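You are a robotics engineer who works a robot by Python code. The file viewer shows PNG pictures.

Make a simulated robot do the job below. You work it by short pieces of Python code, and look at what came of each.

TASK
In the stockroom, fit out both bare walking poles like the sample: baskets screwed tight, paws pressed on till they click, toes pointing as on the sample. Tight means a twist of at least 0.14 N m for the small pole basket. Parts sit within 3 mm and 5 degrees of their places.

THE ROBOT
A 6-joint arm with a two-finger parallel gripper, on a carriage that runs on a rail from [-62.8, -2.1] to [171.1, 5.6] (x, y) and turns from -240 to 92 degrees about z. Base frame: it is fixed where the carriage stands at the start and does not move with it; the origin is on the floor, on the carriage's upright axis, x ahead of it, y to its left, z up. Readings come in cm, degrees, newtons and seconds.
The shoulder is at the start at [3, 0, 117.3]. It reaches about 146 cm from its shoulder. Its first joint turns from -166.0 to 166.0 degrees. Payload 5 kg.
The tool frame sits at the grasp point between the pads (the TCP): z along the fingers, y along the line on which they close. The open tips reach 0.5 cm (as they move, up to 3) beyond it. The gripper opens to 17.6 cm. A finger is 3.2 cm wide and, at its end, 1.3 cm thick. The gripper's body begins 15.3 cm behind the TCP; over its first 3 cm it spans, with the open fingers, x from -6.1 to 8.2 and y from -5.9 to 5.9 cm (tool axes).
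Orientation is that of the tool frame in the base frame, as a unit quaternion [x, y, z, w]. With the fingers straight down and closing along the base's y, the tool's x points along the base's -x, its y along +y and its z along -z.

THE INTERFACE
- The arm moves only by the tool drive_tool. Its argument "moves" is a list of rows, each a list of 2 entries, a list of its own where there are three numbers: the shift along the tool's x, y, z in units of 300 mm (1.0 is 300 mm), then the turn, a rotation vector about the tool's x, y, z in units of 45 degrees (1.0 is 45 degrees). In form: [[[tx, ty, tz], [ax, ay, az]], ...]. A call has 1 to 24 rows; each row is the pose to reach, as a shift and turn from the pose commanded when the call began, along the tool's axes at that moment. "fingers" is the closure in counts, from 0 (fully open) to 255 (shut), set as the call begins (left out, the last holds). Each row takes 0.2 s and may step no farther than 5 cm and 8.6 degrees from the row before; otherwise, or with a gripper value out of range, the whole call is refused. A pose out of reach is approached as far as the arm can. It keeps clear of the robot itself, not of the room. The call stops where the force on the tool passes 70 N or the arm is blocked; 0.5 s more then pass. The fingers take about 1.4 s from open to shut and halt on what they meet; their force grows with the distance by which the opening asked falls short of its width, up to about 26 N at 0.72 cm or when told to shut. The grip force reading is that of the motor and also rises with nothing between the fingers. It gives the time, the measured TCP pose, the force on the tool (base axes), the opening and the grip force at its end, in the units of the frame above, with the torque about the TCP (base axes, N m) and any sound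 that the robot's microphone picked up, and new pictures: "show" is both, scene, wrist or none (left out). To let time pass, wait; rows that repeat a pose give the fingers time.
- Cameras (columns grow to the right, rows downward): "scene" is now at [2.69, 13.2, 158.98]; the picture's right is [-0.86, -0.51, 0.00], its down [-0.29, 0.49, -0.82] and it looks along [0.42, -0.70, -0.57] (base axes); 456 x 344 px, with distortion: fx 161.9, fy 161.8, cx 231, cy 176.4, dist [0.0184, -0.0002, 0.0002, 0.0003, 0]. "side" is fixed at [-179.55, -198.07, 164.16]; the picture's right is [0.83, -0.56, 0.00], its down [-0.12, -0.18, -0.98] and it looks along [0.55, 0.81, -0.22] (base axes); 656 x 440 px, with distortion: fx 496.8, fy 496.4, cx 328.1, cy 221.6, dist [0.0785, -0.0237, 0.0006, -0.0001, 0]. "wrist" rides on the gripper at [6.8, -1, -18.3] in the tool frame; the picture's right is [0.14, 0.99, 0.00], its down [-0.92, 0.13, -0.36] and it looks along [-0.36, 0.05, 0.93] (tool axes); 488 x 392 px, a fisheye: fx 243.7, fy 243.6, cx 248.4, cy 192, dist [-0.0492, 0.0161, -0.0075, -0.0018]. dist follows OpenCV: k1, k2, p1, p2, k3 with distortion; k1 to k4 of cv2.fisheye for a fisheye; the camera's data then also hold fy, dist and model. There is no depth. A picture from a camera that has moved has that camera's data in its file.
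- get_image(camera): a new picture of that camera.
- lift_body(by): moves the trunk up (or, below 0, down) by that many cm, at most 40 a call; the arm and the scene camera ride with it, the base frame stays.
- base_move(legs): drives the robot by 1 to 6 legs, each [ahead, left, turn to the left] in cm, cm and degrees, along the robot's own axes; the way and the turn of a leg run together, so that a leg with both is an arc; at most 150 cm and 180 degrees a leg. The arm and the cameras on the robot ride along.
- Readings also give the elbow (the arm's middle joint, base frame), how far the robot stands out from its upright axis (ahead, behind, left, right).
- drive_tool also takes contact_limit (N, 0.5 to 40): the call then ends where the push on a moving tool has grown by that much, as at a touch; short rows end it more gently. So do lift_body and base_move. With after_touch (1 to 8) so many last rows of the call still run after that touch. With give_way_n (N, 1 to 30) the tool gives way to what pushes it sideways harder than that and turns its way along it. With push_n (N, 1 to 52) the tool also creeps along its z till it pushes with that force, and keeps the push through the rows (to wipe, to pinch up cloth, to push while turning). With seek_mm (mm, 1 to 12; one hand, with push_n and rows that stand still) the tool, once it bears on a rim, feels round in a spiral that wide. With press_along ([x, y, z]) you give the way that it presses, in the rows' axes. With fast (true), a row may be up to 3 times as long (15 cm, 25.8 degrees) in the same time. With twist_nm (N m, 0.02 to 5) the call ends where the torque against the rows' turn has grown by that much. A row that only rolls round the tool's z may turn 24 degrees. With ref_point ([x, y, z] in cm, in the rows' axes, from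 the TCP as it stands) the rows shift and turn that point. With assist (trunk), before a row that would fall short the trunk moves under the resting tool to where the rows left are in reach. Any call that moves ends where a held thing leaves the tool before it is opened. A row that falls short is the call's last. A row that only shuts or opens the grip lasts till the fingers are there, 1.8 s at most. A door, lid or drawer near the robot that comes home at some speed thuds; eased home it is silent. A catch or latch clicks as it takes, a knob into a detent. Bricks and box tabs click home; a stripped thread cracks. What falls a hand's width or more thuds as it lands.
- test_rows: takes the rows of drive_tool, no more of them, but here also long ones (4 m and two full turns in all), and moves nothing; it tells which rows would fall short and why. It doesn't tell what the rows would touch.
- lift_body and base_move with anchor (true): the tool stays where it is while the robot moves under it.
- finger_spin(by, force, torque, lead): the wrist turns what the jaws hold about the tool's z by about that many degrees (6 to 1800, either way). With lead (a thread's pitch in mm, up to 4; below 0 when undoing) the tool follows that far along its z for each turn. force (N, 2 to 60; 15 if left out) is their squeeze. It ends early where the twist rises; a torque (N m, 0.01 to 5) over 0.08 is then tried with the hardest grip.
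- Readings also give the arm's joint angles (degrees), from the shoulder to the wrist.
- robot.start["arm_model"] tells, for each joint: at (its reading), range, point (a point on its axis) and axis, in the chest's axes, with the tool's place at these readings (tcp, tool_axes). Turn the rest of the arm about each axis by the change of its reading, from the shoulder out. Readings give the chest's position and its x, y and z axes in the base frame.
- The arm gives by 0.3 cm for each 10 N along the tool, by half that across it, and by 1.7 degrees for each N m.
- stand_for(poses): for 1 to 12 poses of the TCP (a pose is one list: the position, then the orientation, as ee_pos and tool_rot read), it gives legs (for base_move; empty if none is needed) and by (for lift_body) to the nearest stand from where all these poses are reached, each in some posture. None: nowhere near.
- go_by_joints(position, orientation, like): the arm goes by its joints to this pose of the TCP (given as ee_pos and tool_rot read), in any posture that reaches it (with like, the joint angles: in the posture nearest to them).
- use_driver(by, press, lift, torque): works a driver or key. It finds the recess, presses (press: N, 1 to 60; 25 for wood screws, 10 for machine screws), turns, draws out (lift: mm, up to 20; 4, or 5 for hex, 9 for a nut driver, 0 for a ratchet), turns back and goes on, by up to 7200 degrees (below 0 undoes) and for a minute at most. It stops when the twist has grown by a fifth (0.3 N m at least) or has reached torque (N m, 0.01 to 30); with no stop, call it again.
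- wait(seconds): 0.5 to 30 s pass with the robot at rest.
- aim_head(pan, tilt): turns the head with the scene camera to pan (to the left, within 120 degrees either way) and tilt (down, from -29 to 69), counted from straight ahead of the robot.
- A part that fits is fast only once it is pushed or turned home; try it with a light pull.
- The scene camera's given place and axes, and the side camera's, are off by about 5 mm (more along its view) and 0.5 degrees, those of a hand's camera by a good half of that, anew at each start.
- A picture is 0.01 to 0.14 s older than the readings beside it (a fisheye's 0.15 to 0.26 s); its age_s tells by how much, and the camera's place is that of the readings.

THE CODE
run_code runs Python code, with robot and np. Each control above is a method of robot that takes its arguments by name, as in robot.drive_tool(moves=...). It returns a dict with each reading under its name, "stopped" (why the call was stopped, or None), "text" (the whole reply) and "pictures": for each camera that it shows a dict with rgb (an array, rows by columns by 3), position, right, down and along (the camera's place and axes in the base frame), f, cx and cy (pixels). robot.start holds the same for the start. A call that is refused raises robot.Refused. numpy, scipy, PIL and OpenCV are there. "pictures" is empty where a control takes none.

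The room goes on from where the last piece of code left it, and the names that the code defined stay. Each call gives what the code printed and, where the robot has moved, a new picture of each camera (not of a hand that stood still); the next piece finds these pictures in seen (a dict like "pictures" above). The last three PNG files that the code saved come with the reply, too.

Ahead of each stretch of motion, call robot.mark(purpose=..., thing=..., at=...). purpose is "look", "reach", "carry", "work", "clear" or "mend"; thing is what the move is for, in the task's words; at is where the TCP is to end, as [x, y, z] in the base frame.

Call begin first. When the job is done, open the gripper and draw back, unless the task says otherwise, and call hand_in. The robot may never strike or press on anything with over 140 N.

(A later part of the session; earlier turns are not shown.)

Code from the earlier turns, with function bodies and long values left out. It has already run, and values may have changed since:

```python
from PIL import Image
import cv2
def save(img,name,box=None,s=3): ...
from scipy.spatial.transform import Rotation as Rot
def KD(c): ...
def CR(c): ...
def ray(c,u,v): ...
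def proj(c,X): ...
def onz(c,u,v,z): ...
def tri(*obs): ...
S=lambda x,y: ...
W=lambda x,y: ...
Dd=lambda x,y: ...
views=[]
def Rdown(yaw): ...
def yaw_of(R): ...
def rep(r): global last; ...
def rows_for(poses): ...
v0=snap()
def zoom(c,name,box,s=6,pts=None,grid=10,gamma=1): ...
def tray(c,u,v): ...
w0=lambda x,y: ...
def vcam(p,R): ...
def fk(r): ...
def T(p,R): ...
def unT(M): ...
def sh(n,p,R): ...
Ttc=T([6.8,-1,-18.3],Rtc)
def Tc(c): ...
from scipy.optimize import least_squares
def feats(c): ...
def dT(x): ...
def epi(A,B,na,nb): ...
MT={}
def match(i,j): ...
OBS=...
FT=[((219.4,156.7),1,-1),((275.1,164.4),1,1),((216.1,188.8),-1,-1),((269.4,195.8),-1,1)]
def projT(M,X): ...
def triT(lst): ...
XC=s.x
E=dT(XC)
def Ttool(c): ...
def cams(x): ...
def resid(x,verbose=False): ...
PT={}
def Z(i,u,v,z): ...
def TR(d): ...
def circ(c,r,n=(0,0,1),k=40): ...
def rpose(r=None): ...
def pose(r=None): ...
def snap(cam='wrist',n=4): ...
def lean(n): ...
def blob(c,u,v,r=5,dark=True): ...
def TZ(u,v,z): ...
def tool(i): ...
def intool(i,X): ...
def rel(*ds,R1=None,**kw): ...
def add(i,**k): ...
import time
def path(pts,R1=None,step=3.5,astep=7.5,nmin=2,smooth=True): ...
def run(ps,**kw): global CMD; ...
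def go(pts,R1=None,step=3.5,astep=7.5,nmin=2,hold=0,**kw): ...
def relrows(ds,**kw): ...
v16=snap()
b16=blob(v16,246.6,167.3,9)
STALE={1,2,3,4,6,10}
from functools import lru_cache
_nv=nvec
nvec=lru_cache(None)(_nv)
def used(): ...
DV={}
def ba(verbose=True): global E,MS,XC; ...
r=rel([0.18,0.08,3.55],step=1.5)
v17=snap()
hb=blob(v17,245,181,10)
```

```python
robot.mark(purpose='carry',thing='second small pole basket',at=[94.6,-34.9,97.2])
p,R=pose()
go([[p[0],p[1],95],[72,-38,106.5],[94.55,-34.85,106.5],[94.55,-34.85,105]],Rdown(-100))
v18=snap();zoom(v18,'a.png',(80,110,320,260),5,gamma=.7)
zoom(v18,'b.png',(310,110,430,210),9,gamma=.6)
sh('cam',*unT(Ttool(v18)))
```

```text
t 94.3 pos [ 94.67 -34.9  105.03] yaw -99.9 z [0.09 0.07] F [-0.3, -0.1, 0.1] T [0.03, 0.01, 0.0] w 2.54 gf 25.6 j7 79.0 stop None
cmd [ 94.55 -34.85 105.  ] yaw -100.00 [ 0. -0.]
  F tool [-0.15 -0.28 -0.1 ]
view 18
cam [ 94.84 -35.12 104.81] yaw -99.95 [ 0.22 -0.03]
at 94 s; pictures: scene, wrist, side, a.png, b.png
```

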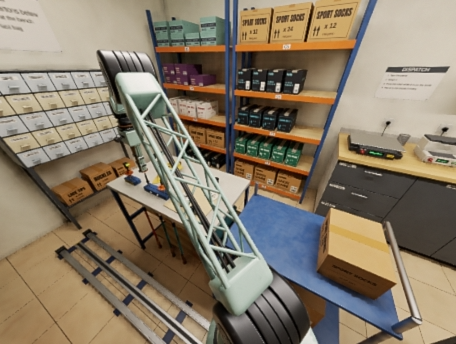

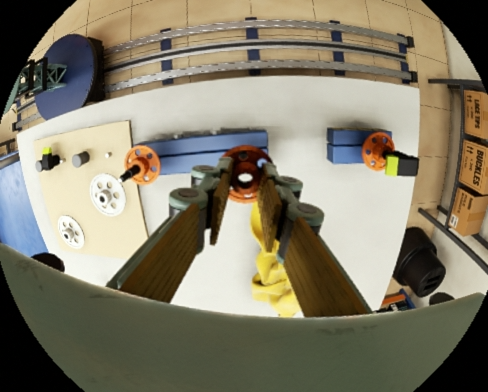

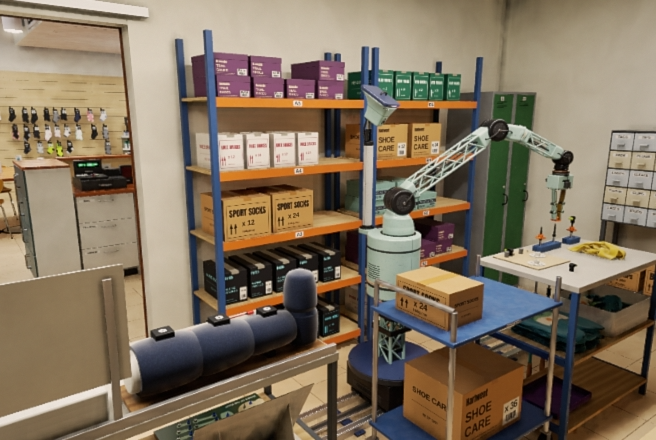

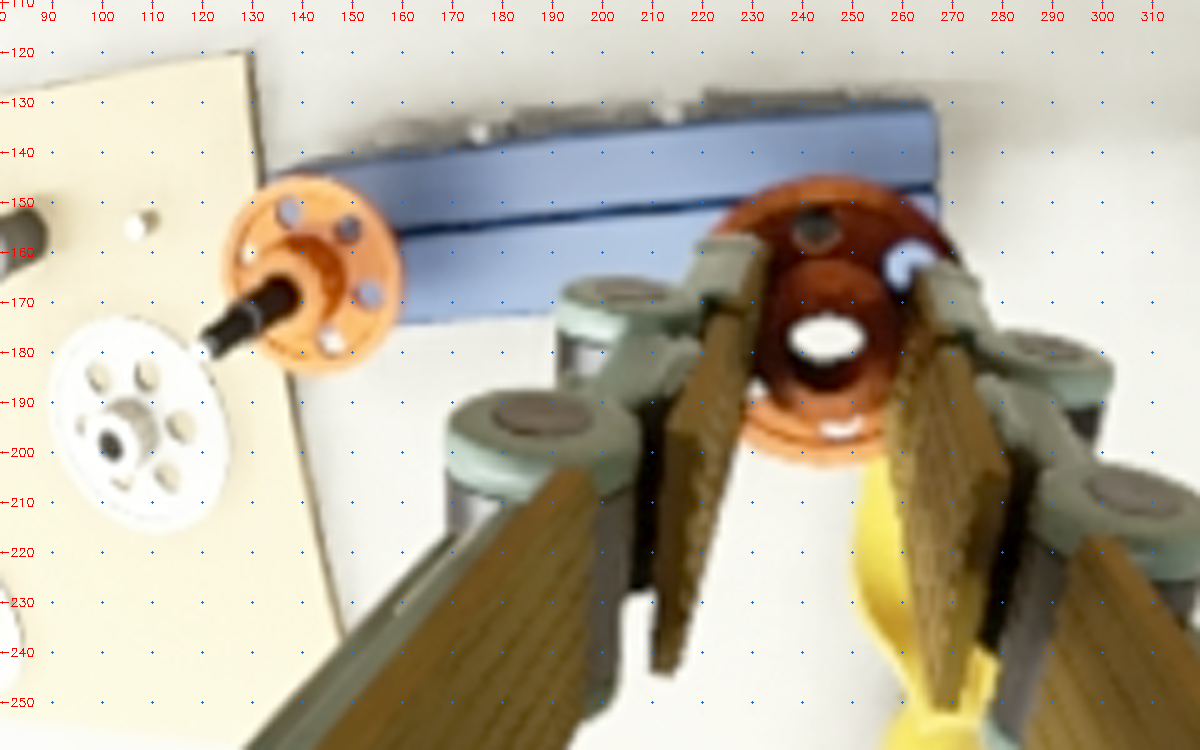

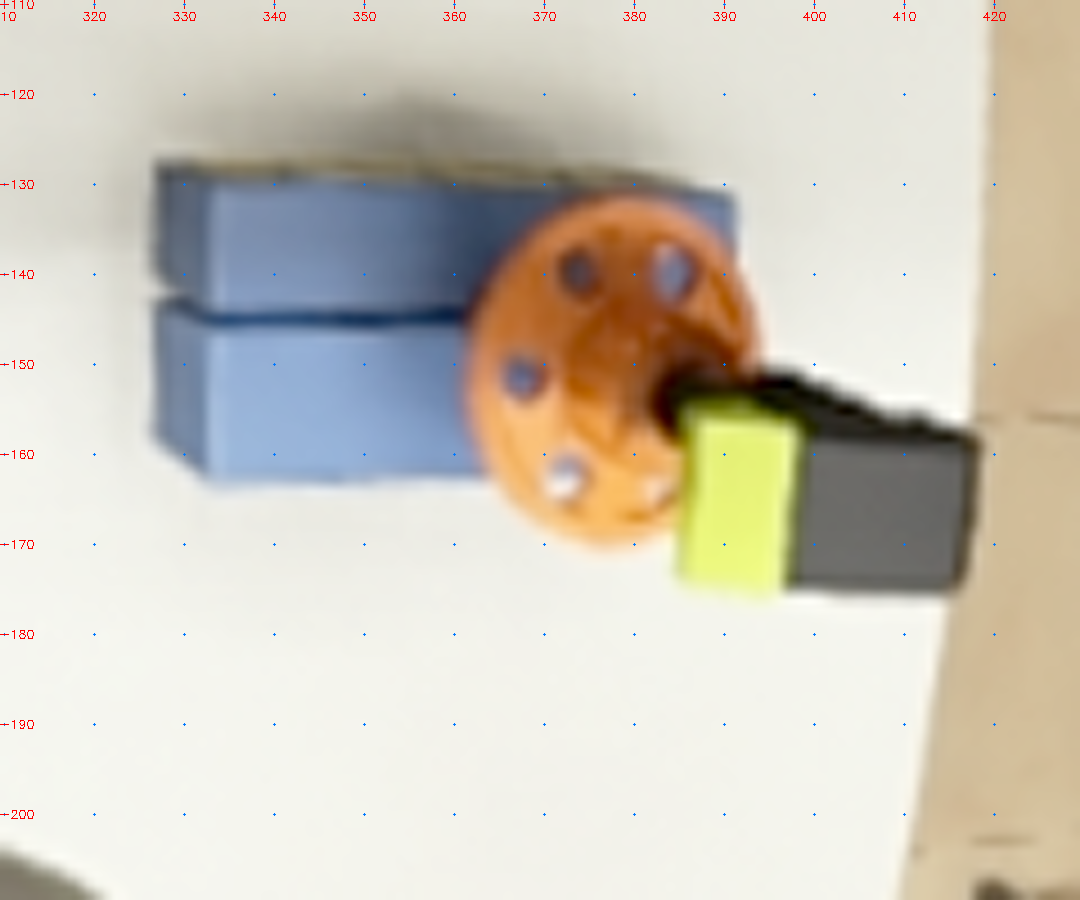

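```python
M=Tc(v18)@E
for k in ('w2','w1','cap1','cap2','peg2','p1tip','hfar2','sc1','sc2'): print(k,projT(M,PT[k]),end=' ')
add(18,w2=blob(v18,101.8,198.3,5),w1=blob(v18,*projT(M,PT['w1'])[0],4),peg2=(106.6,155),sc1=(332.6,163.4),sc2=(333.0,129.2),hfar2=(266.8,131.2),p1tip=(119.9,180.2))
for ij in [(2,18),(3,18),(8,18)]:
    print(ij,match(*ij))
ba(False);print(DV[18]);sh('tool',*unT(tool(18)))
z=PT['p1tip'][2]
P2=np.mean([Z(i,*uv,z) for i,uv in OBS['p2tip'].items()],0);print([Z(i,*uv,z) for i,uv in OBS['p2tip'].items()],[Z(i,*uv,PT['p1col'][2]) for i,uv in OBS['p2col'].items()])
print(intool(18,P2),intool(13,PT['p1tip']),TZ(245,181,1.4))
```

```text
w2 [[101.15 196.87]] w1 [[ 65.13 234.42]] cap1 [[ 37.6 164.2]] cap2 [[ 75.41 158.61]] peg2 [[107.53 152.48]] p1tip [[119.47 176.83]] hfar2 [[266.23 129.52]] sc1 [[334.1  161.63]] sc2 [[334.66 128.38]] (2, 18) (np.int64(117), np.float64(0.9792487307008354))
(3, 18) (np.int64(49), np.float64(0.5558539638937418))
(8, 18) (np.int64(15), np.float64(0.44607747487012633))
[ 0.25  0.36  0.19  0.34  0.27 -0.02  2.54  1.51] 554.6026783374915
b1 [ 54.29 -41.86  87.98] 0.29; w1 [ 54.2  -50.83  87.95] 0.33; w2 [ 68.31 -42.21  87.95] 0.19; cap1 [ 52.1  -34.32  88.78] 0.34; cap2 [ 64.47 -34.47  88.78] 0.39; peg1 [ 58.26 -34.42  86.83] 0.36; b2 [ 75.21 -27.24  87.54] 0.24; b2h1 [ 75.04 -25.79  85.34] 0.19; b2h2 [ 73.51 -26.86  85.52] 0.24; b2h3 [ 76.75 -26.57  85.5 ] 0.28; p1col [ 80.61 -35.47  92.79] 0.08; p1foot [ 80.64 -35.57  88.22] 0.34; slot [ 77.13 -35.52  88.32] 0.38; hc [ 77.22 -38.4   88.33] 0.59; p2tip [ 94.32 -34.97  99.8 ] 0.16; p2col [ 94.   -35.    93.34] 0.33; hfar [ 97.95 -37.81  88.37] 0.15; sc1 [108.02 -37.43  88.53] 0.45; sc2 [107.91 -32.27  88.43] 0.59; peg2 [ 70.69 -34.56  86.89] 0.24; p1tip [ 80.59 -35.41  99.64] 0.67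; hfar2 [ 97.86 -32.57  88.33] 0.46; 
[-0.01 -0.07 -0.06  0.13 -0.09  0.14]
tool [ 94.8  -34.99 104.83] yaw -100.11 [0.18 0.1 ]
[array([ 94.48, -34.97,  99.64]), array([ 94.43, -35.05,  99.64]), array([ 94.51, -34.97,  99.64])] [array([ 94.36, -35.04,  92.79]), array([ 94.42, -34.96,  92.79]), array([ 94.48, -35.  ,  92.79]), array([ 94.56, -35.  ,  92.79])]
[-0.07 -0.33  5.19] [-0.05 -0.03 -2.53] [-0.02 -0.    1.4 ]
at 94 s; pictures: none, as the robot has not moved
```

```python
r=relrows([[-0.03,-0.2,0.2],[-0.04,-0.32,0.6]]+[[-0.04,-0.32,z] for z in (1.1,1.6,2.1,2.6,3.1,3.48,3.5)],contact_limit=5)
v19=snap();zoom(v19,'a.png',(215,145,275,210),14);sh('cam',*unT(Ttool(v19)))
```

```text
t 96.3 pos [ 94.24 -34.84 101.51] yaw -99.9 z [0. 0.] F [0.7, -1.0, -1.2] T [0.01, 0.0, 0.01] w 2.54 gf 25.7 j7 78.9 stop None
cmd [ 94.23 -34.83 101.5 ] yaw -100.00 [ 0. -0.]
  F tool [-0.86  0.86  1.2 ]
view 19
cam [ 94.45 -34.93 101.36] yaw -99.99 [0.05 0.12]
at 96 s; pictures: scene, wrist, side, a.png
```

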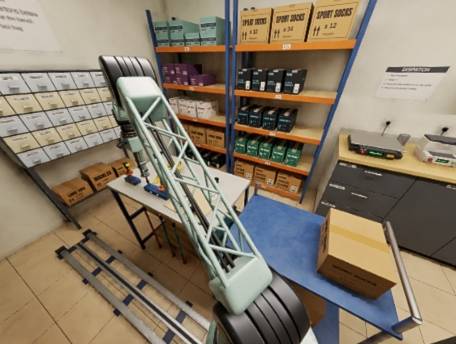

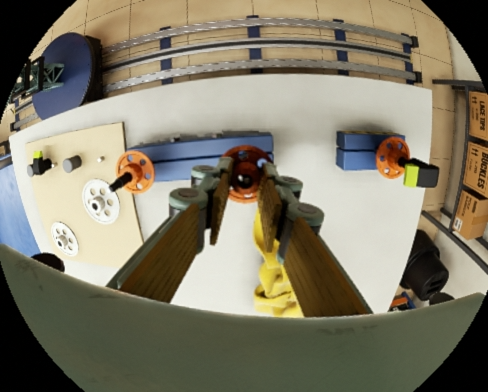

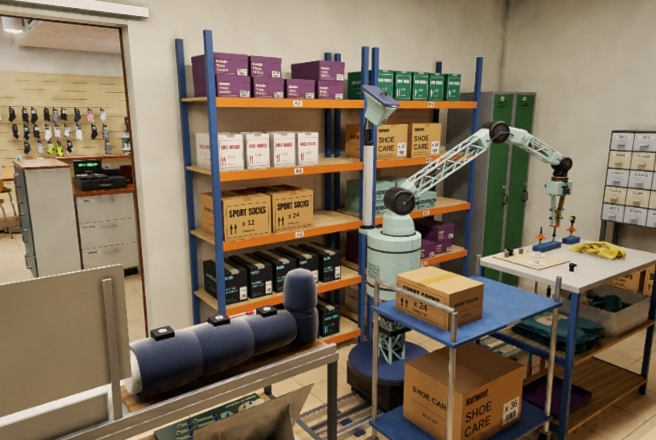

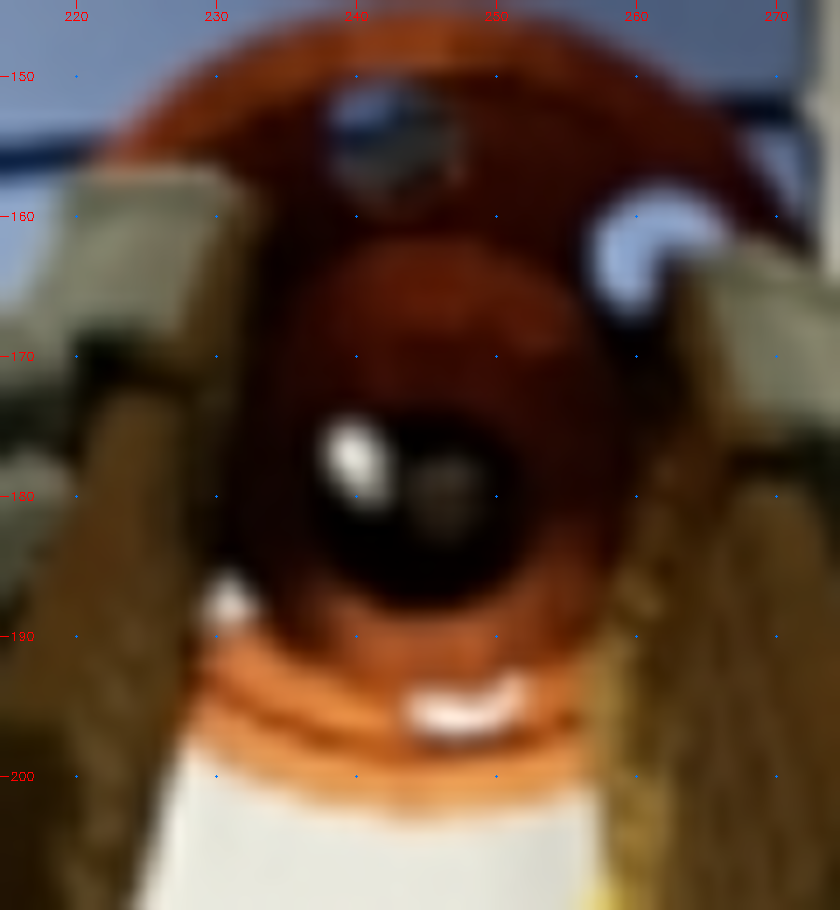

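```python
d=TZ(246.3,179.9,1.74)-TZ(244.7,180.9,1.4);print(d)
r=relrows([[d[0],d[1],z] for z in (0.02,0.2,0.5,1.0,1.5,2.0,2.5,3.0,3.5,3.9,4.2,4.5,4.8)],contact_limit=6)
v20=snap();zoom(v20,'a.png',(215,145,275,210),14,gamma=.6);sh('cam',*unT(Ttool(v20)))
```

```text
[-0.    0.14  0.34]
t 99.5 pos [ 94.38 -34.92  97.55] yaw -99.9 z [0. 0.] F [0.0, -1.4, 0.1] T [-0.01, 0.03, -0.02] w 2.54 gf 25.7 j7 78.9 stop stopped in row 13: the force on the tool changed by as much as was asked; the commanded pose now lies on the row's line, as far along as the tool got
cmd [ 94.36 -34.86  97.55] yaw -100.00 [ 0. -0.]
  F tool [-1.38  0.24 -0.1 ]
view 20
cam [ 94.51 -34.97  97.36] yaw -99.91 [0.   0.15]
at 99 s; pictures: scene, wrist, side, a.png
```

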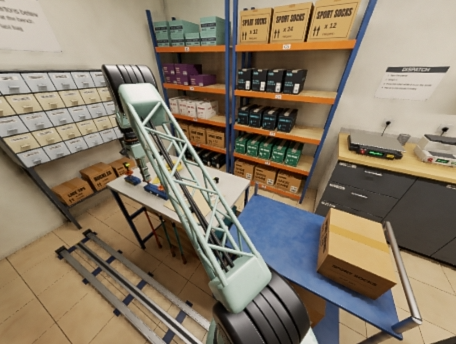

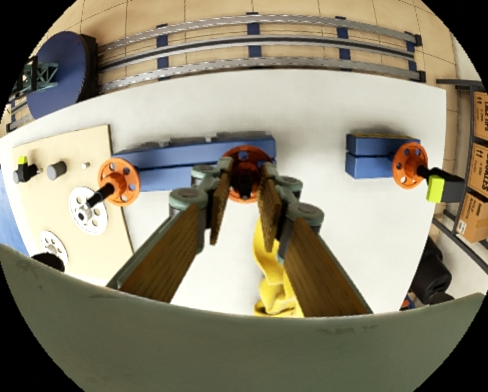

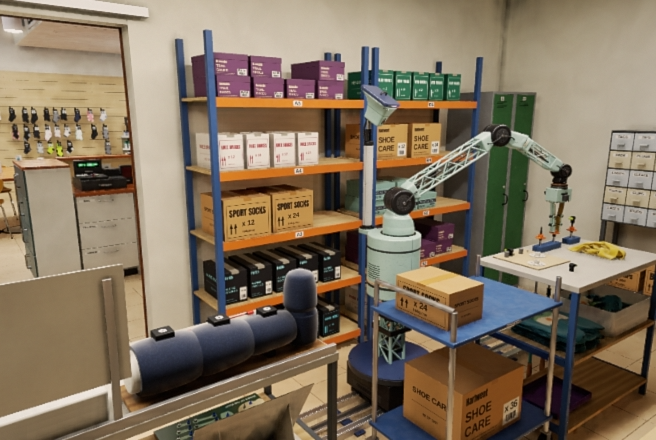

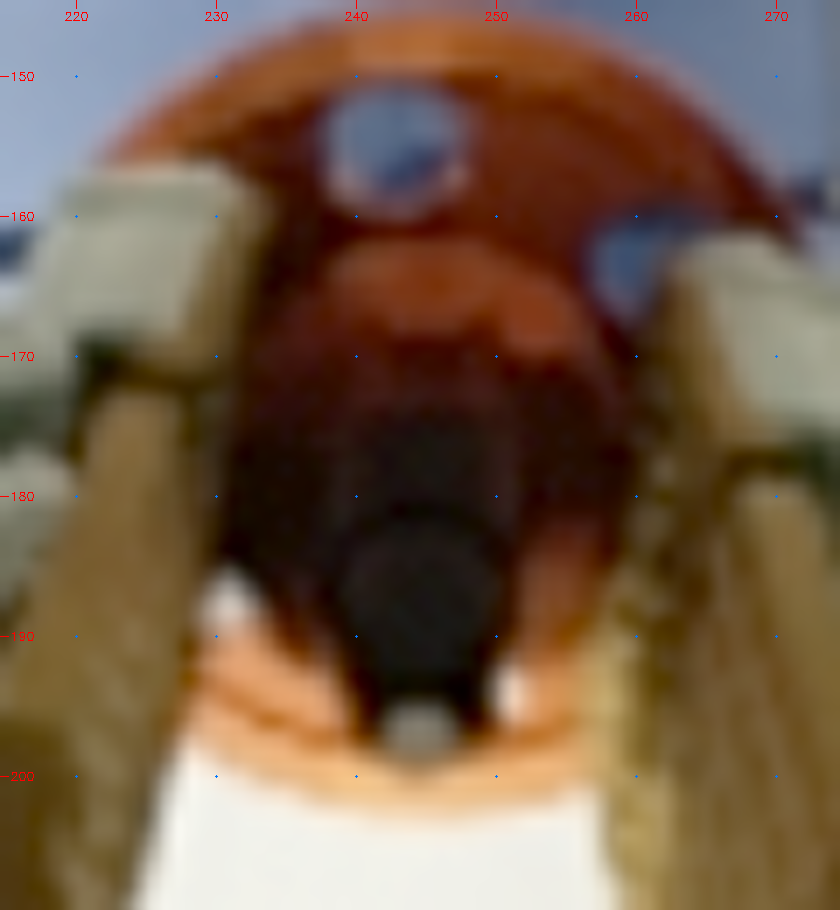

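```python
robot.mark(purpose='work',thing='second small pole basket',at=[94.4,-34.9,96.7])
r=rep(robot.finger_spin(by=1500,force=15,torque=0.2,lead=2.5));print(r['text'])
CMD=T(*rpose())
v21=snap();zoom(v21,'a.png',(185,110,315,240),8,gamma=.7);sh('cam',*unT(Ttool(v21)))
sd=snap('side',8);zoom(sd,'b.png',(515,200,595,260),13)
```

```text
t 151.3 pos [ 94.38 -34.84  96.66] yaw -31.8 z [0.41 0.6 ] F [-0.7, 0.3, -0.1] T [0.02, 0.02, -0.05] w 3.87 gf 0.1 j7 10.2 stop the twist at the wrist rose to the torque asked for
time: 151.3
ee_pos: [94.38, -34.84, 96.66]
tool_rot: [0.274, 0.962, 0.006, 0.002]
force: [-0.7, 0.3, -0.1]
mean force: [0.12, 0.13, -0.02]
ft_torque: [0.02, 0.02, -0.05]
gripper_width: 3.87
grip_force: 0.1
joint angles: [21.2, 54.6, 0.0, 67.8, 1.0, 57.5, 10.2]
elbow: [54.89, -20.02, 151.21]
trunk travel left (down, up): [-14.0, 21.0]
robot x, y, heading: [-0.11, -0.22, 0.0]
stands out: [194.5, 86.2, 34.6, 42.4]
chest position: [-0.07, 0.02, 117.31]
chest axes: [[1.0, 0.0, 0.0], [0.0, 1.0, 0.0], [0.0, 0.0, 1.0]]
head pan, tilt: [-59.0, 35.0]
fingers rolled: 1064.0
strokes: 8
stopped: the twist at the wrist rose to the torque asked for
view 21
cam [ 94.43 -34.93  96.59] yaw -31.99 [0.55 0.67]
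at 151 s; pictures: scene, wrist, side, a.png, b.png
```

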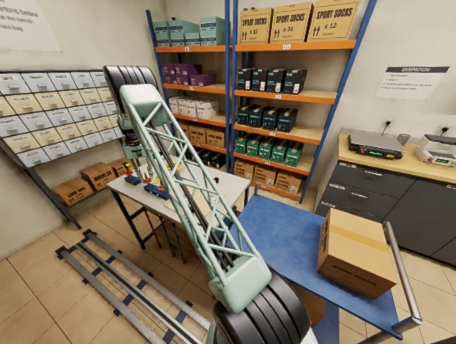

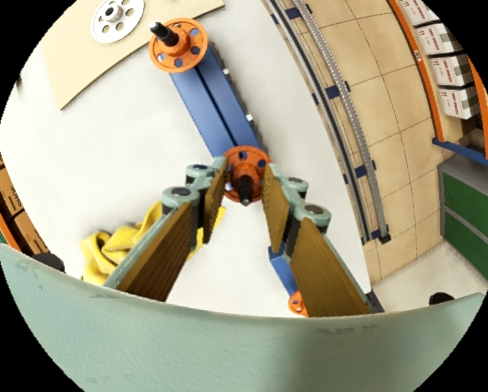

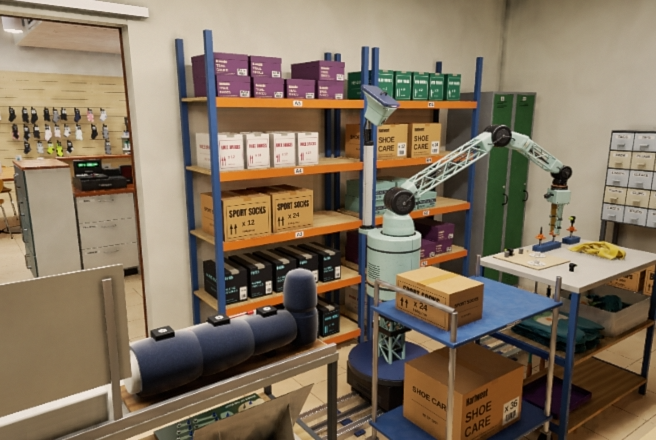

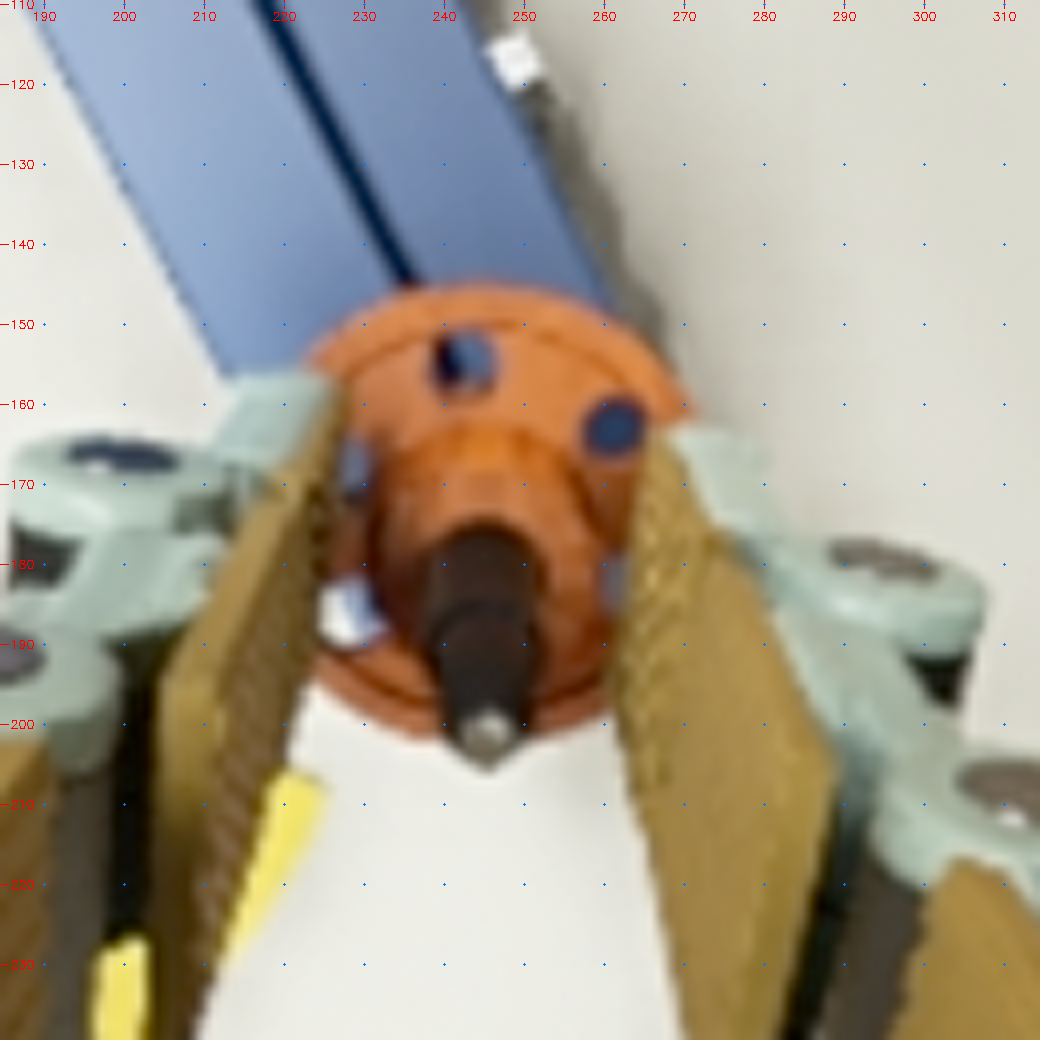

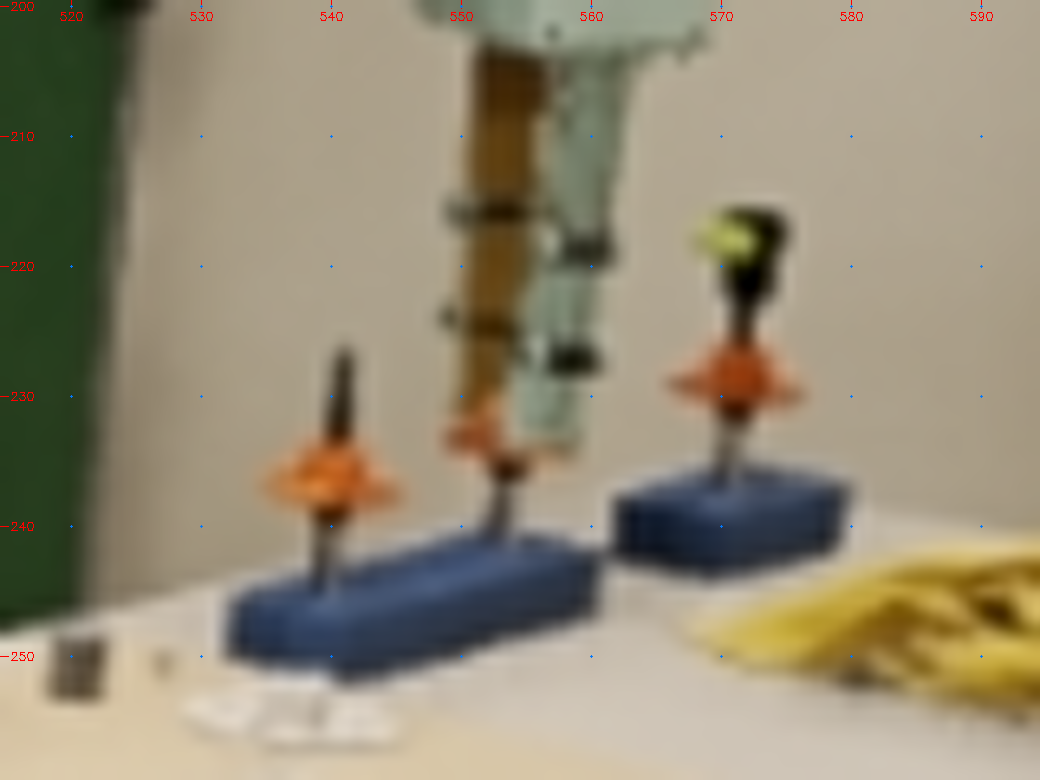

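```python
def upd():
    global MS
    MS=[Tc(c)@dT(DV.get(i,np.zeros(6)))@E for i,c in enumerate(views)]
upd()
def panel(ids,X,name,h=26,s=10,pts=None,gamma=.5,cols=3):
    ims=[]
    for i in ids:
        u,v=projT(MS[i],np.array(X,float))[0].astype(int);u=int(np.clip(u,h,488-h));v=int(np.clip(v,h,392-h))
        a=zoom(views[i],None,(u-h,v-h,u+h,v+h),s,gamma=gamma,grid=5,pts=None if pts is None else projT(MS[i],pts))
        cv2.putText(a,'v%d'%i,(2*h*s-50,2*h*s-8),0,.6,(255,0,0),2);ims.append(a)
    while len(ims)%cols: ims.append(ims[0]*0)
    Image.fromarray(np.vstack([np.hstack(ims[k:k+cols]) for k in range(0,len(ims),cols)])).save(name)
panel([1,2,3,4,16,17],[55.6,-32.8,88],'a.png',h=28,s=9)
panel([2,18,19,20],[112,-34.3,100],'b.png',cols=2,s=11)
panel([0,6,8,13,16,17],[61,-66.5,87.5],'c.png',h=21,s=12)
```

```text
at 151 s; pictures: a.png, b.png, c.png
```

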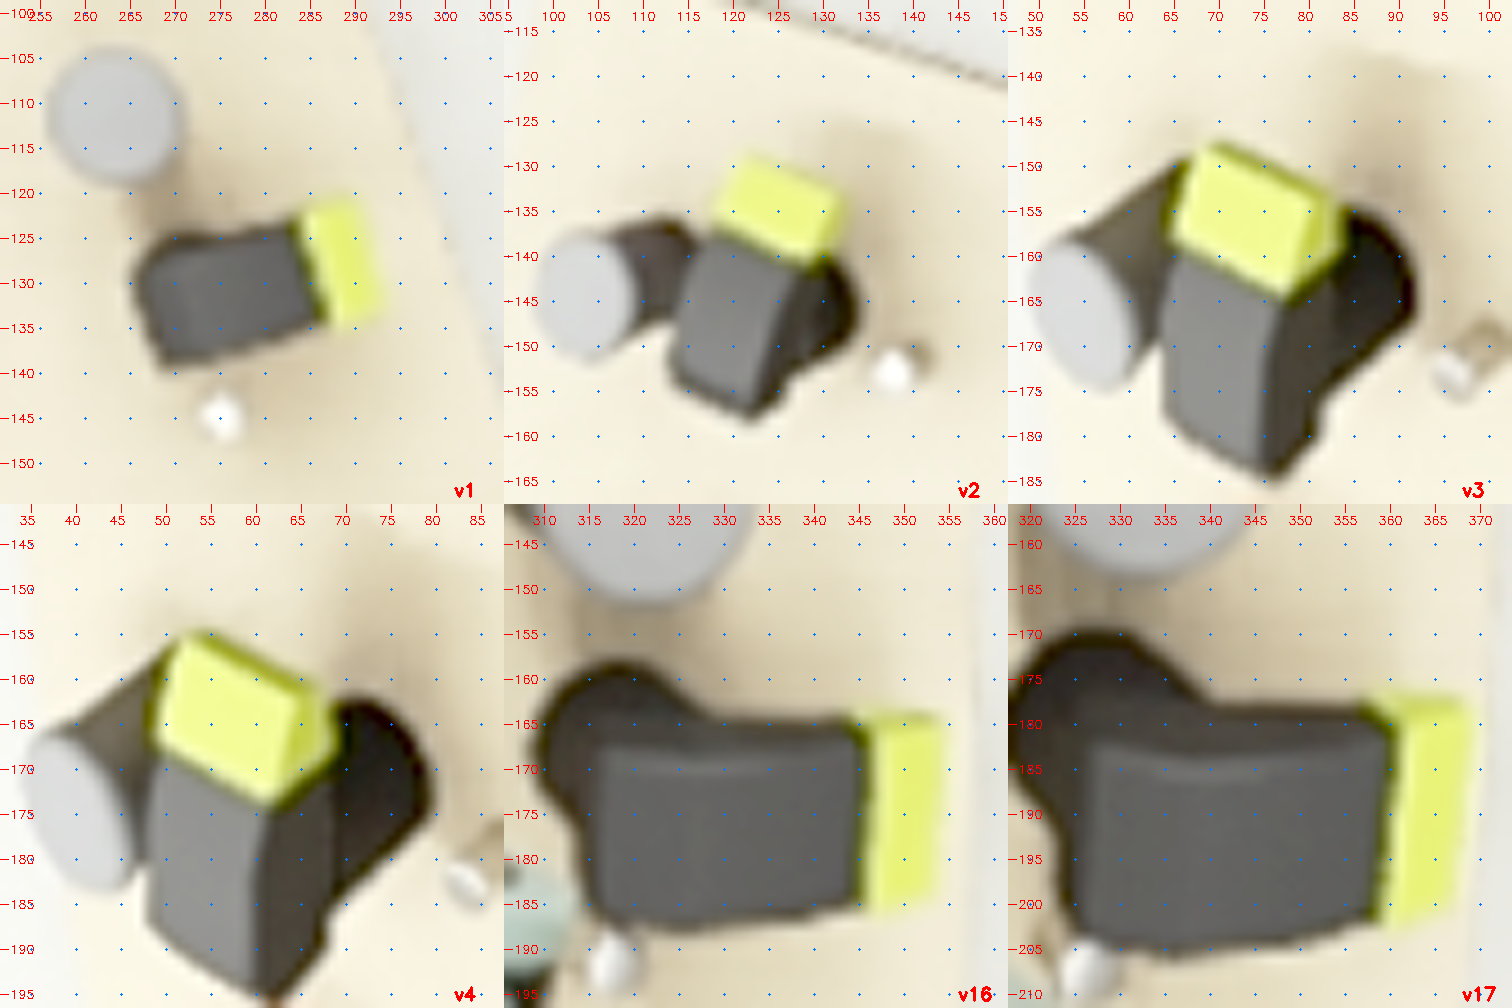

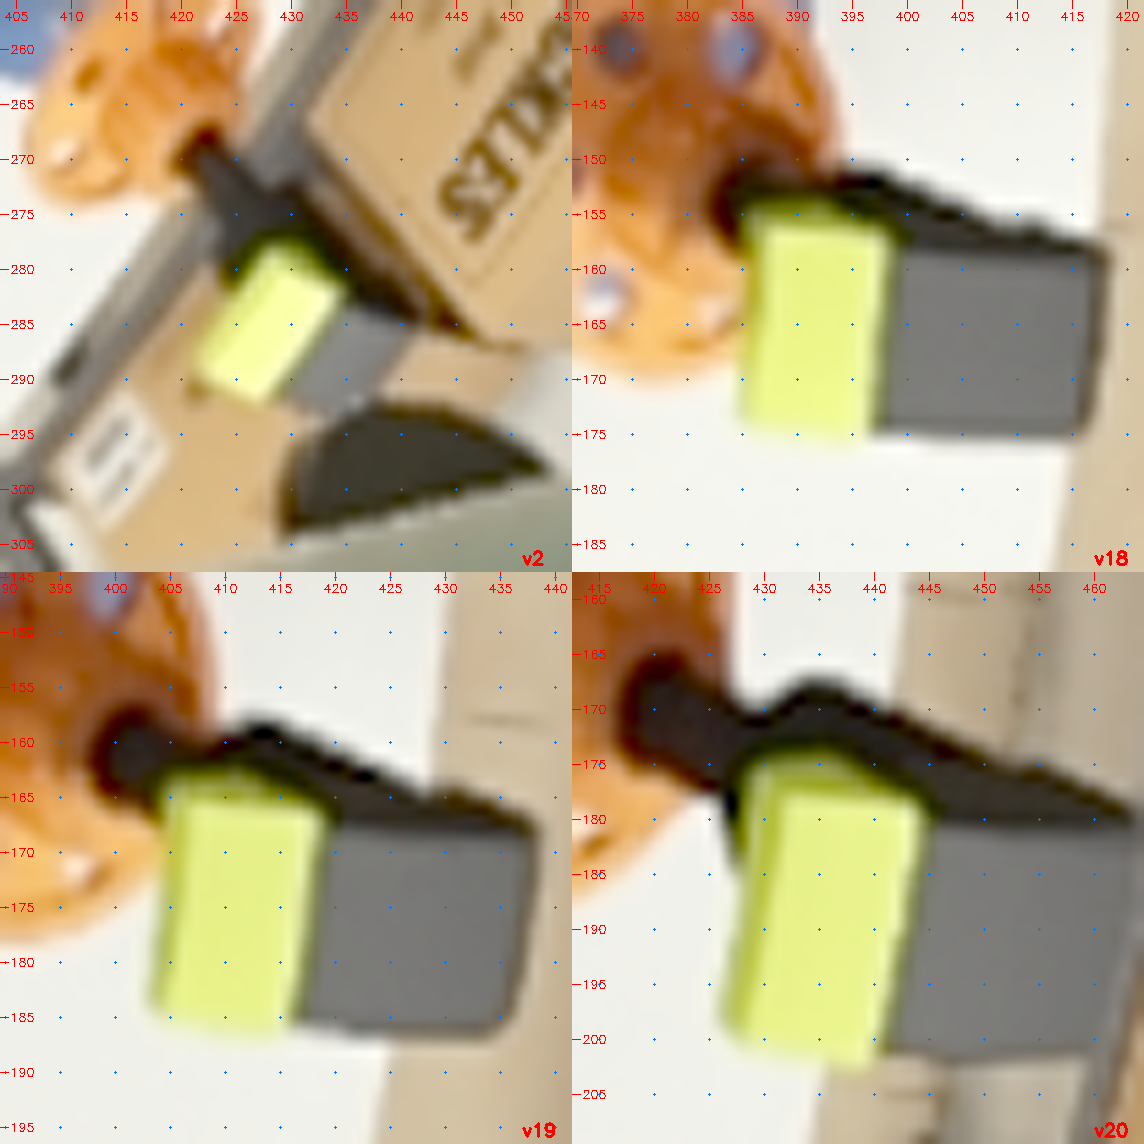

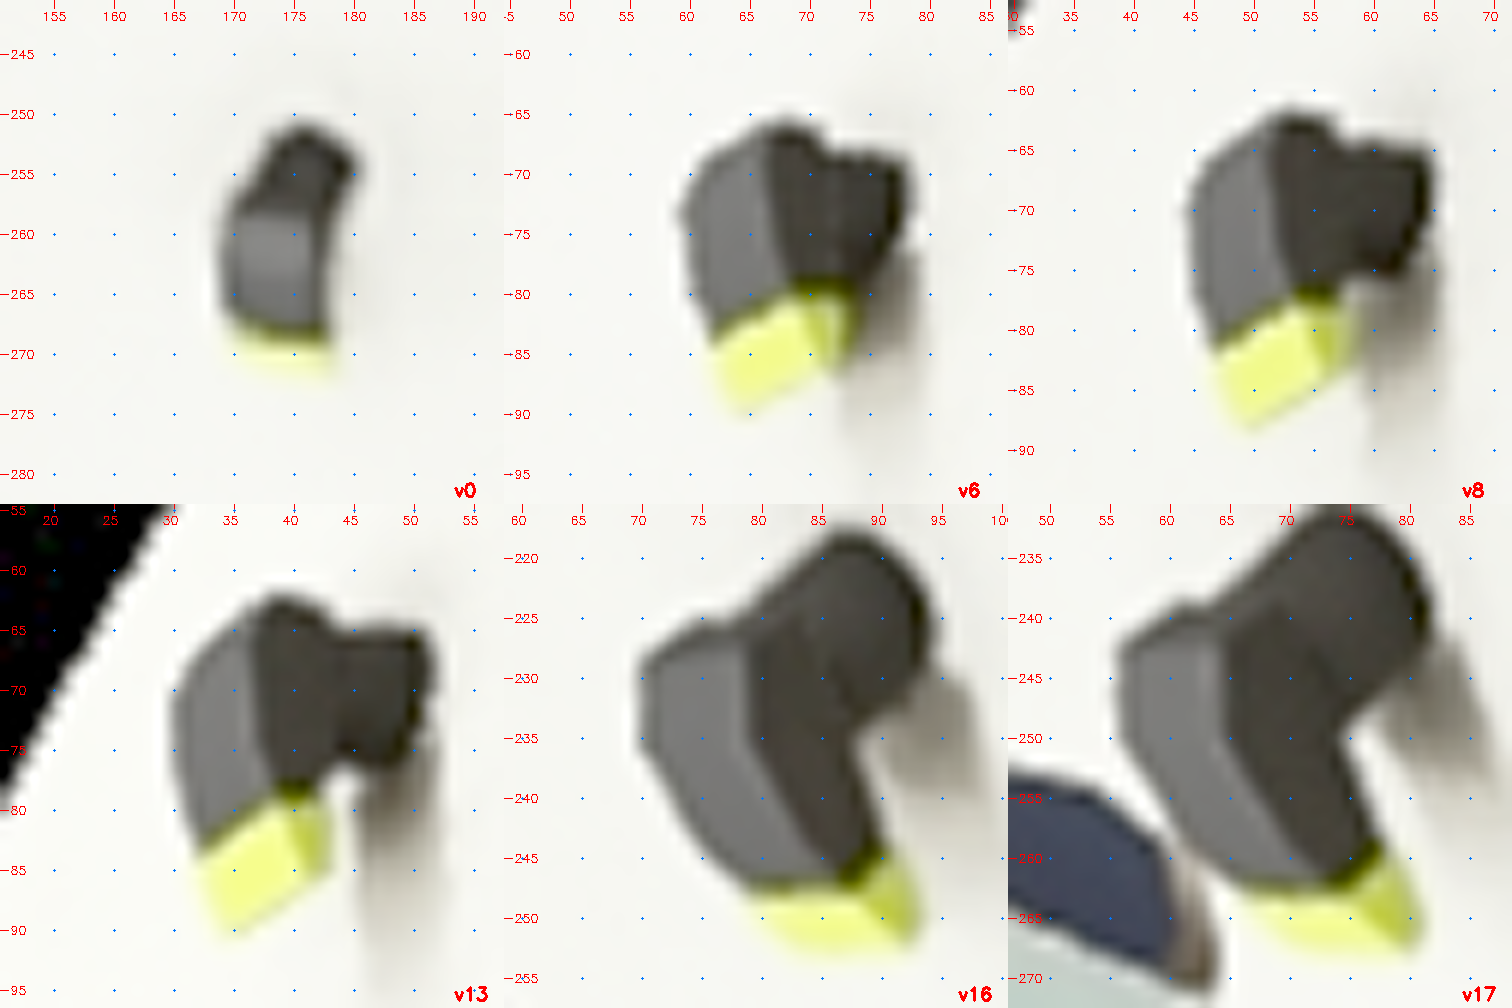

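```python
A={'yL':{1:(284.0,122.3),2:(117.3,137.3),3:(64.8,158),4:(49,167.3),16:(346.4,166),17:(361,180.3)},
'yR':{1:(287.4,134.8),2:(127.8,141),3:(77.3,164.3),4:(61.7,174),16:(345.4,185.8),17:(358.6,202.3)},
'tL':{3:(68,148),4:(52,155.5),16:(354.6,164.8),17:(369.7,178.8)},
'tR':{3:(80.3,154.3),4:(64.5,162.3),16:(353.6,184.3),17:(367.5,200.5)},
'hL':{2:(112.8,153),3:(63.7,177.5),4:(47.7,187.5),16:(316.3,167.3),17:(326.7,182)},
'hR':{2:(122,158),3:(75,184.5),4:(59.7,195.3),16:(315.5,187.3),17:(325,204.5)}}
PA={k:TR(o) for k,o in A.items()}
for k in PA: print(k,PA[k])
print('board z',TR({0:(218.3,214.4),1:(143,136),16:(115,123)}),TR({1:(282.5,77.5),2:(101.5,106.5),16:(355.5,92.5)}),TR({6:(280.6,108),18:(129,119.5),15:(300.5,118)}))
edge=[(16,(318,157.8)),(16,(308.4,167.5)),(16,(311,161)),(17,(327.5,169.3)),(4,(79.8,172.5)),(4,(71,161.8)),(4,(77,165)),(3,(92.2,164)),(3,(89,157)),(2,(134.2,146)),(6,(232.5,6.6))]
def f(x):
    return [np.linalg.norm(Z(i,*uv,x[2])[:2]-x[:2])-x[3] for i,uv in edge]+[(x[2]-85.4)*.5]
s=least_squares(f,[55.6,-33.7,85.4,1.1]);print(s.x,s.fun)
B={'yL':{2:(428,292.6),18:(396.6,175),19:(415.8,186),20:(440.6,201.6)},'yR':{2:(435,282.3),18:(398.8,157.5),19:(419.3,166.7),20:(445.2,179.8)},
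'tL':{2:(421.7,290),18:(384.9,174),19:(404.6,185),20:(428.3,200.3)},'tR':{2:(428.5,279.3),18:(386.6,155.6),19:(406.8,164.6),20:(432,177.3)}}
PB={k:TR(o) for k,o in B.items()}
for k in PB: print(k,PB[k])
for i in (2,18,19,20):
    d=Z(i,*B['yL'][i],101.2)-Z(i,*B['yR'][i],101.2);print(i,d,np.degrees(np.arctan2(d[1],d[0]))-90)
```

```text
yL [ 54.88 -32.01  89.38]
yR [ 56.99 -32.15  89.34]
tL [ 55.02 -30.8   88.82]
tR [ 57.15 -30.95  88.87]
hL [ 54.53 -35.04  89.43]
hR [ 56.57 -35.26  89.47]
board z [ 47.25 -56.58  85.28] [ 47.66 -28.83  85.43] [ 75.35 -29.07  85.39]
[ 55.76 -34.12  85.66   1.02] [ 0.03 -0.04 -0.04  0.03 -0.02  0.02 -0.03 -0.   -0.05  0.02  0.08  0.13]
yL [110.87 -35.27 101.74]
yR [111.19 -33.38 101.41]
tL [109.97 -35.5  100.8 ]
tR [110.16 -33.49 100.45]
2 [ 0.29 -2.32  0.  ] -172.92609038386144
18 [-0.01 -1.98  0.  ] -180.17181902801246
19 [-0.06 -1.98  0.  ] -181.72827341649688
20 [-0.   -1.99  0.  ] -180.01742112900087
at 151 s; pictures: none, as the robot has not moved
```

```python
SH0=np.array([1.03,1.05, -1.1,2.7, -1.05,4.0, 0.1,4.4, 2.05,3.95, 3.25,3.42, 3.2,3.0, 2.8])
def patch(i,X,h=27,ss=3,M=None):
    M=MS[i] if M is None else M
    u,v=projT(M,np.array(X,float))[0].astype(int);u=int(np.clip(u,h,488-h));v=int(np.clip(v,h,392-h))
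    g=(np.arange(2*h*ss)+.5)/ss-.5
    U,V=np.meshgrid(u-h+g,v-h+g);K,D=KD(v0)
    n=cv2.fisheye.undistortPoints(np.stack([U,V],-1).reshape(-1,1,2),K,D)[:,0];n=np.c_[n,np.ones(len(n))]
    return dict(i=i,d=(n@M[:3,:3].T).astype(np.float32),o=M[:3,3].copy(),img=views[i]['rgb'][v-h:v+h,u-h:u+h].astype(float),h=h,ss=ss,u0=u-h,v0=v-h,M=M)
def prism(o,d,poly,w):
    poly=np.array(poly);e=np.roll(poly,-1,0)-poly
    N=np.vstack([np.c_[-e[:,1],np.zeros(len(e)),e[:,0]],[[0,1,0],[0,-1,0]]]);c=np.r_[N[:-2,0]*poly[:,0]+N[:-2,2]*poly[:,1],w,w]
    den=d@N.T.astype(np.float32);t=(c-N@o).astype(np.float32)/den
    tin=np.where(den<0,t,-1e9);k=tin.argmax(1);ti=tin.max(1);to=np.where(den>0,t,1e9).min(1)
    return np.where(ti<to,ti,1e9),k
def labels(P,Tp,s,off=(0,0)):
    R=Tp[:3,:3];o=R.T@(P['o']+P['M'][:3,:2]@np.array(off)-Tp[:3,3]);d=P['d']@R.astype(np.float32)
    w,r=s[:2]
    t1,k1=prism(o,d,[s[2:4],s[4:6],s[6:8],s[8:10],(s[8],s[14])],w)
    t2,k2=prism(o,d,[(s[8],s[14]),s[8:10],s[10:12],s[12:14]],w)
    a=d[:,0]**2+d[:,1]**2;b=o[0]*d[:,0]+o[1]*d[:,1];c=o[0]**2+o[1]**2-r*r;D=b*b-a*c
    t3=(-b-np.sqrt(np.maximum(D,0)))/a;z=o[2]+t3*d[:,2];t3=np.where((D>0)&(z>0)&(z<s[3]+.3),t3,1e9)
    l1=np.array([1,2,3,1,1,1,1])[k1];l2=np.array([5,4,5,5,5,5])[k2]
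    t=np.stack([t1,t2,t3]);j=t.argmin(0);L=np.choose(j,[l1,l2,np.ones_like(l1)]);L[t.min(0)>1e8]=0
    n=2*P['h']*P['ss'];return L.reshape(n,n)
def cover(P,L):
    n=2*P['h'];return np.stack([cv2.resize(cv2.GaussianBlur((L==k).astype(np.float32),(0,0),.55*P['ss']),(n,n),interpolation=cv2.INTER_AREA) for k in range(6)],-1)
def prep(P,Tp,s):
    C=cover(P,labels(P,Tp,s));fg=(C[...,0]<.5).astype(np.uint8)
    m=cv2.dilate(fg,np.ones((5,5),np.uint8));P['m']=cv2.dilate(fg,np.ones((5,5),np.uint8))>0
    P['bg']=cv2.inpaint(P['img'].astype(np.uint8),m,2,cv2.INPAINT_TELEA).astype(float)
def pres(P,Tp,s,off=(0,0),img=False):
    C=cover(P,labels(P,Tp,s,off));m=P['m'];Y=(P['img']-C[...,:1]*P['bg'])[m];Aa=C[m][:,1:].astype(float)
    col=np.linalg.solve(Aa.T@Aa+1e-3*np.eye(5),Aa.T@Y)
    if img: return np.clip(C[...,:1]*P['bg']+C[...,1:]@col,0,255)
    e=(Aa@col-Y);return np.r_[e@[.3,.6,.1],.3*(e[:,2]-e[:,1])]/15
def Tpaw(x): return T(x[:3],Rot.from_euler('z',x[3],degrees=True))
def lm(f,x,h,it=8):
    x=np.array(x,float);h=np.array(h,float);cost=lambda r:np.sum(np.sqrt(1+r*r)-1)
    r=f(x)
    for k in range(it):
        J=np.stack([(f(x+np.eye(len(x))[j]*h[j])-f(x-np.eye(len(x))[j]*h[j]))/2 for j in range(len(x))],1)
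        w=(1+r*r)**-.5;dx=-np.linalg.solve(J.T@(J*w[:,None])+.02*np.eye(len(x)),J.T@(w*r))*h
        c=[(cost(f(x+a*dx)),a) for a in (.5,1,1.7)];cb,a=min(c)
        if cb>cost(r)-.05: break
        x=x+a*dx;r=f(x)
    return x,cost(r)
def showfit(items,name):
    ims=[np.vstack([P['img'],pres(P,Tp,SHP,off,True)]) for P,Tp,off in items]
    a=np.hstack([cv2.resize(i.astype(np.uint8),(180,360),interpolation=cv2.INTER_CUBIC) for i in ims]);Image.fromarray(a).save(name)
fy={'yL':{0:(178,269.3),6:(68.7,80),8:(53.6,77.7),13:(39,79),16:(87.3,247.5),17:(74.3,262.6)},'yR':{0:(170,267.7),6:(62,84.3),8:(46.6,82),13:(32,84),16:(79.2,248),17:(65.7,262.5)}}
a,b=TR(fy['yL']),TR(fy['yR']);print(a,b);ang=np.arctan2(*(a-b)[1::-1])-np.pi/2;c=(a+b)/2-[2.05*np.cos(ang),2.05*np.sin(ang),3.95]
xB=np.r_[c,np.degrees(ang)];xA=np.array([55.72,-34.12,85.4,84.5]);print(xB)
PAs=[patch(i,[55.8,-33,88],h=28) for i in (1,2,3,16)];PBs=[patch(i,xB[:3]+[1,0,3],h=22) for i in (0,8,13,16)]
for Pp in PAs: prep(Pp,Tpaw(xA),SH0)
for Pp in PBs: prep(Pp,Tpaw(xB),SH0)
def f(x):
    s=x[8:];return np.concatenate([pres(Pp,Tpaw(x[:4]),s) for Pp in PAs]+[pres(Pp,Tpaw(x[4:8]),s) for Pp in PBs]+[(s-SH0)/.15])
t0=time.time();x,c=lm(f,np.r_[xA,xB,SH0],[.04,.04,.04,1]*2+[.04]*15,6);print(x,c,time.time()-t0)
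xA,xB,SHP=x[:4],x[4:8],x[8:]
showfit([(Pp,Tpaw(xA),(0,0)) for Pp in PAs]+[(Pp,Tpaw(xB),(0,0)) for Pp in PBs],'a.png')
```

```text
[ 62.07 -65.1   88.38] [ 62.14 -67.09  88.35]
[ 60.06 -66.17  84.42   1.99]
[ 55.79 -34.06  85.77  84.8   60.18 -66.19  84.8    1.41   1.03   1.12
  -1.07   2.42  -1.21   3.65  -0.15   4.1    2.04   3.61   3.18   3.1
   3.     2.31   2.46] 1414.2868407722135 14.505306720733643
at 151 s; pictures: a.png
```

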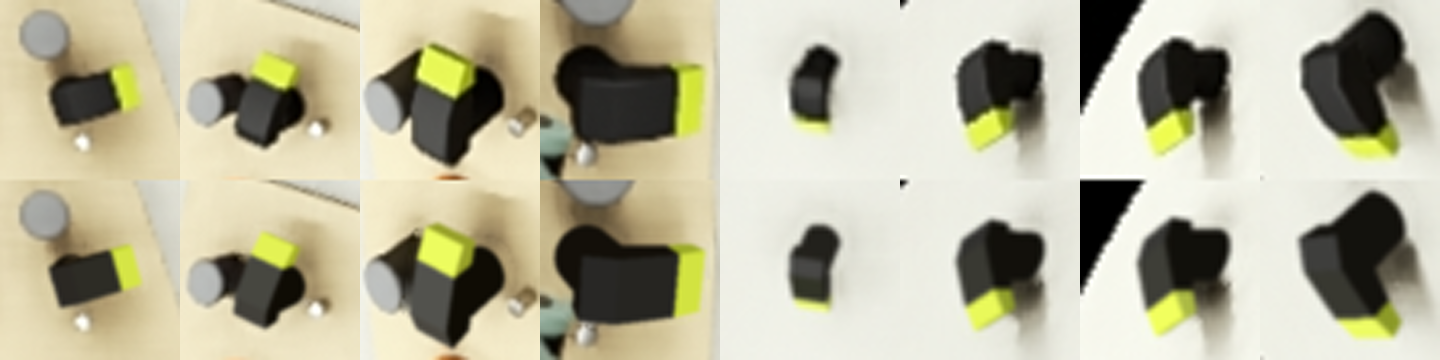

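```python
def fitpaw(ids,x0,h=30,name=None,fixz=False):
    x=np.array(x0,float)
    for rep_ in range(2):
        Ps=[patch(i,Tpaw(x)[:3]@[1,0,2.8,1],h=h) for i in ids]
        for Pp in Ps: prep(Pp,Tpaw(x),SHP)
        f=lambda y:np.concatenate([pres(Pp,Tpaw(y),SHP) for Pp in Ps]+[[(y[2]-x0[2])*(30 if fixz else 0)]*50])
        x,c=lm(f,x,[.03,.03,.03,.8],10)
    if name: showfit([(Pp,Tpaw(x),(0,0)) for Pp in Ps],name)
    return x,round(c)
xS,c=fitpaw([2,18,19,20],[113.1,-34.4,97.9,181],name='a.png');print(xS,c)
for i in (2,18,19,20): print(i,fitpaw([i],xS,fixz=True))
print('sample hub',TR({2:(421.3,269.5),18:(386,154),19:(402,161.5),20:(421,170)}))
for i,uv in [(19,(246.3,179.9)),(20,(244.5,197.1)),(21,(245.3,202))]: add(i,p2tip=uv);print(Z(i,*uv,99.62))
print(TR(OBS['p2tip']))
```

```text
[113.29 -34.44  97.64 180.96] 1433
2 (array([113.47, -34.33,  97.64, 186.8 ]), 209)
18 (array([113.3 , -34.47,  97.63, 180.49]), 307)
19 (array([113.22, -34.45,  97.63, 180.76]), 287)
20 (array([113.33, -34.41,  97.63, 181.26]), 346)
sample hub [113.32 -34.39  95.38]
[ 94.55 -34.97  99.62]
[ 94.5  -34.99  99.62]
[ 94.48 -34.94  99.62]
[ 94.5  -34.98  99.61]
at 151 s; pictures: a.png
```

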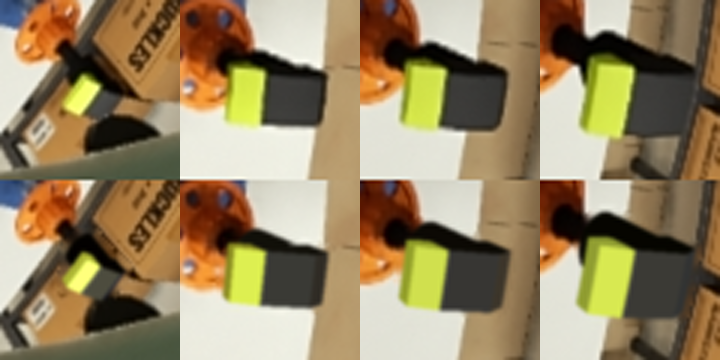

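```python
P1=np.array([80.6,-35.4,99.62]);P2=np.array([94.51,-34.97,99.62])
p,R=pose()
robot.mark(purpose='reach',thing='paw',at=[60.2,-66.2,90.2])
go([[p[0],p[1],106],[60.1,-66.2,102],[60.1,-66.2,94]],Rdown(1.4),fingers=196)
v22=snap();upd();zoom(v22,'a.png',(195,120,305,220),9,gamma=.6);sh('cam',*unT(Ttool(v22)))
print(fitpaw([22],xB),fitpaw([22],xB,fixz=True));xB2,c=fitpaw([22,16,8],xB,name='b.png');print(xB2,intool(22,xB2[:3]))
```

```text
t 156.0 pos [ 59.83 -66.27  93.85] yaw 1.1 z [0.23 0.12] F [0.0, -0.6, 0.6] T [0.02, 0.02, -0.01] w 4.18 gf 0.1 j7 -50.9 stop None
cmd [ 60.1 -66.2  94. ] yaw 1.40 [ 0. -0.]
  F tool [ 0.01 -0.6  -0.6 ]
view 22
cam [ 60.02 -66.26  93.8 ] yaw 1.16 [0.32 0.07]
(array([ 60.29, -66.29,  85.1 ,   1.31]), 143) (array([ 60.38, -66.28,  84.81,   1.08]), 189)
[ 60.26 -66.27  84.75   0.97] [-0.18 -0.03  9.05]
at 156 s; pictures: scene, wrist, side, a.png, b.png
```

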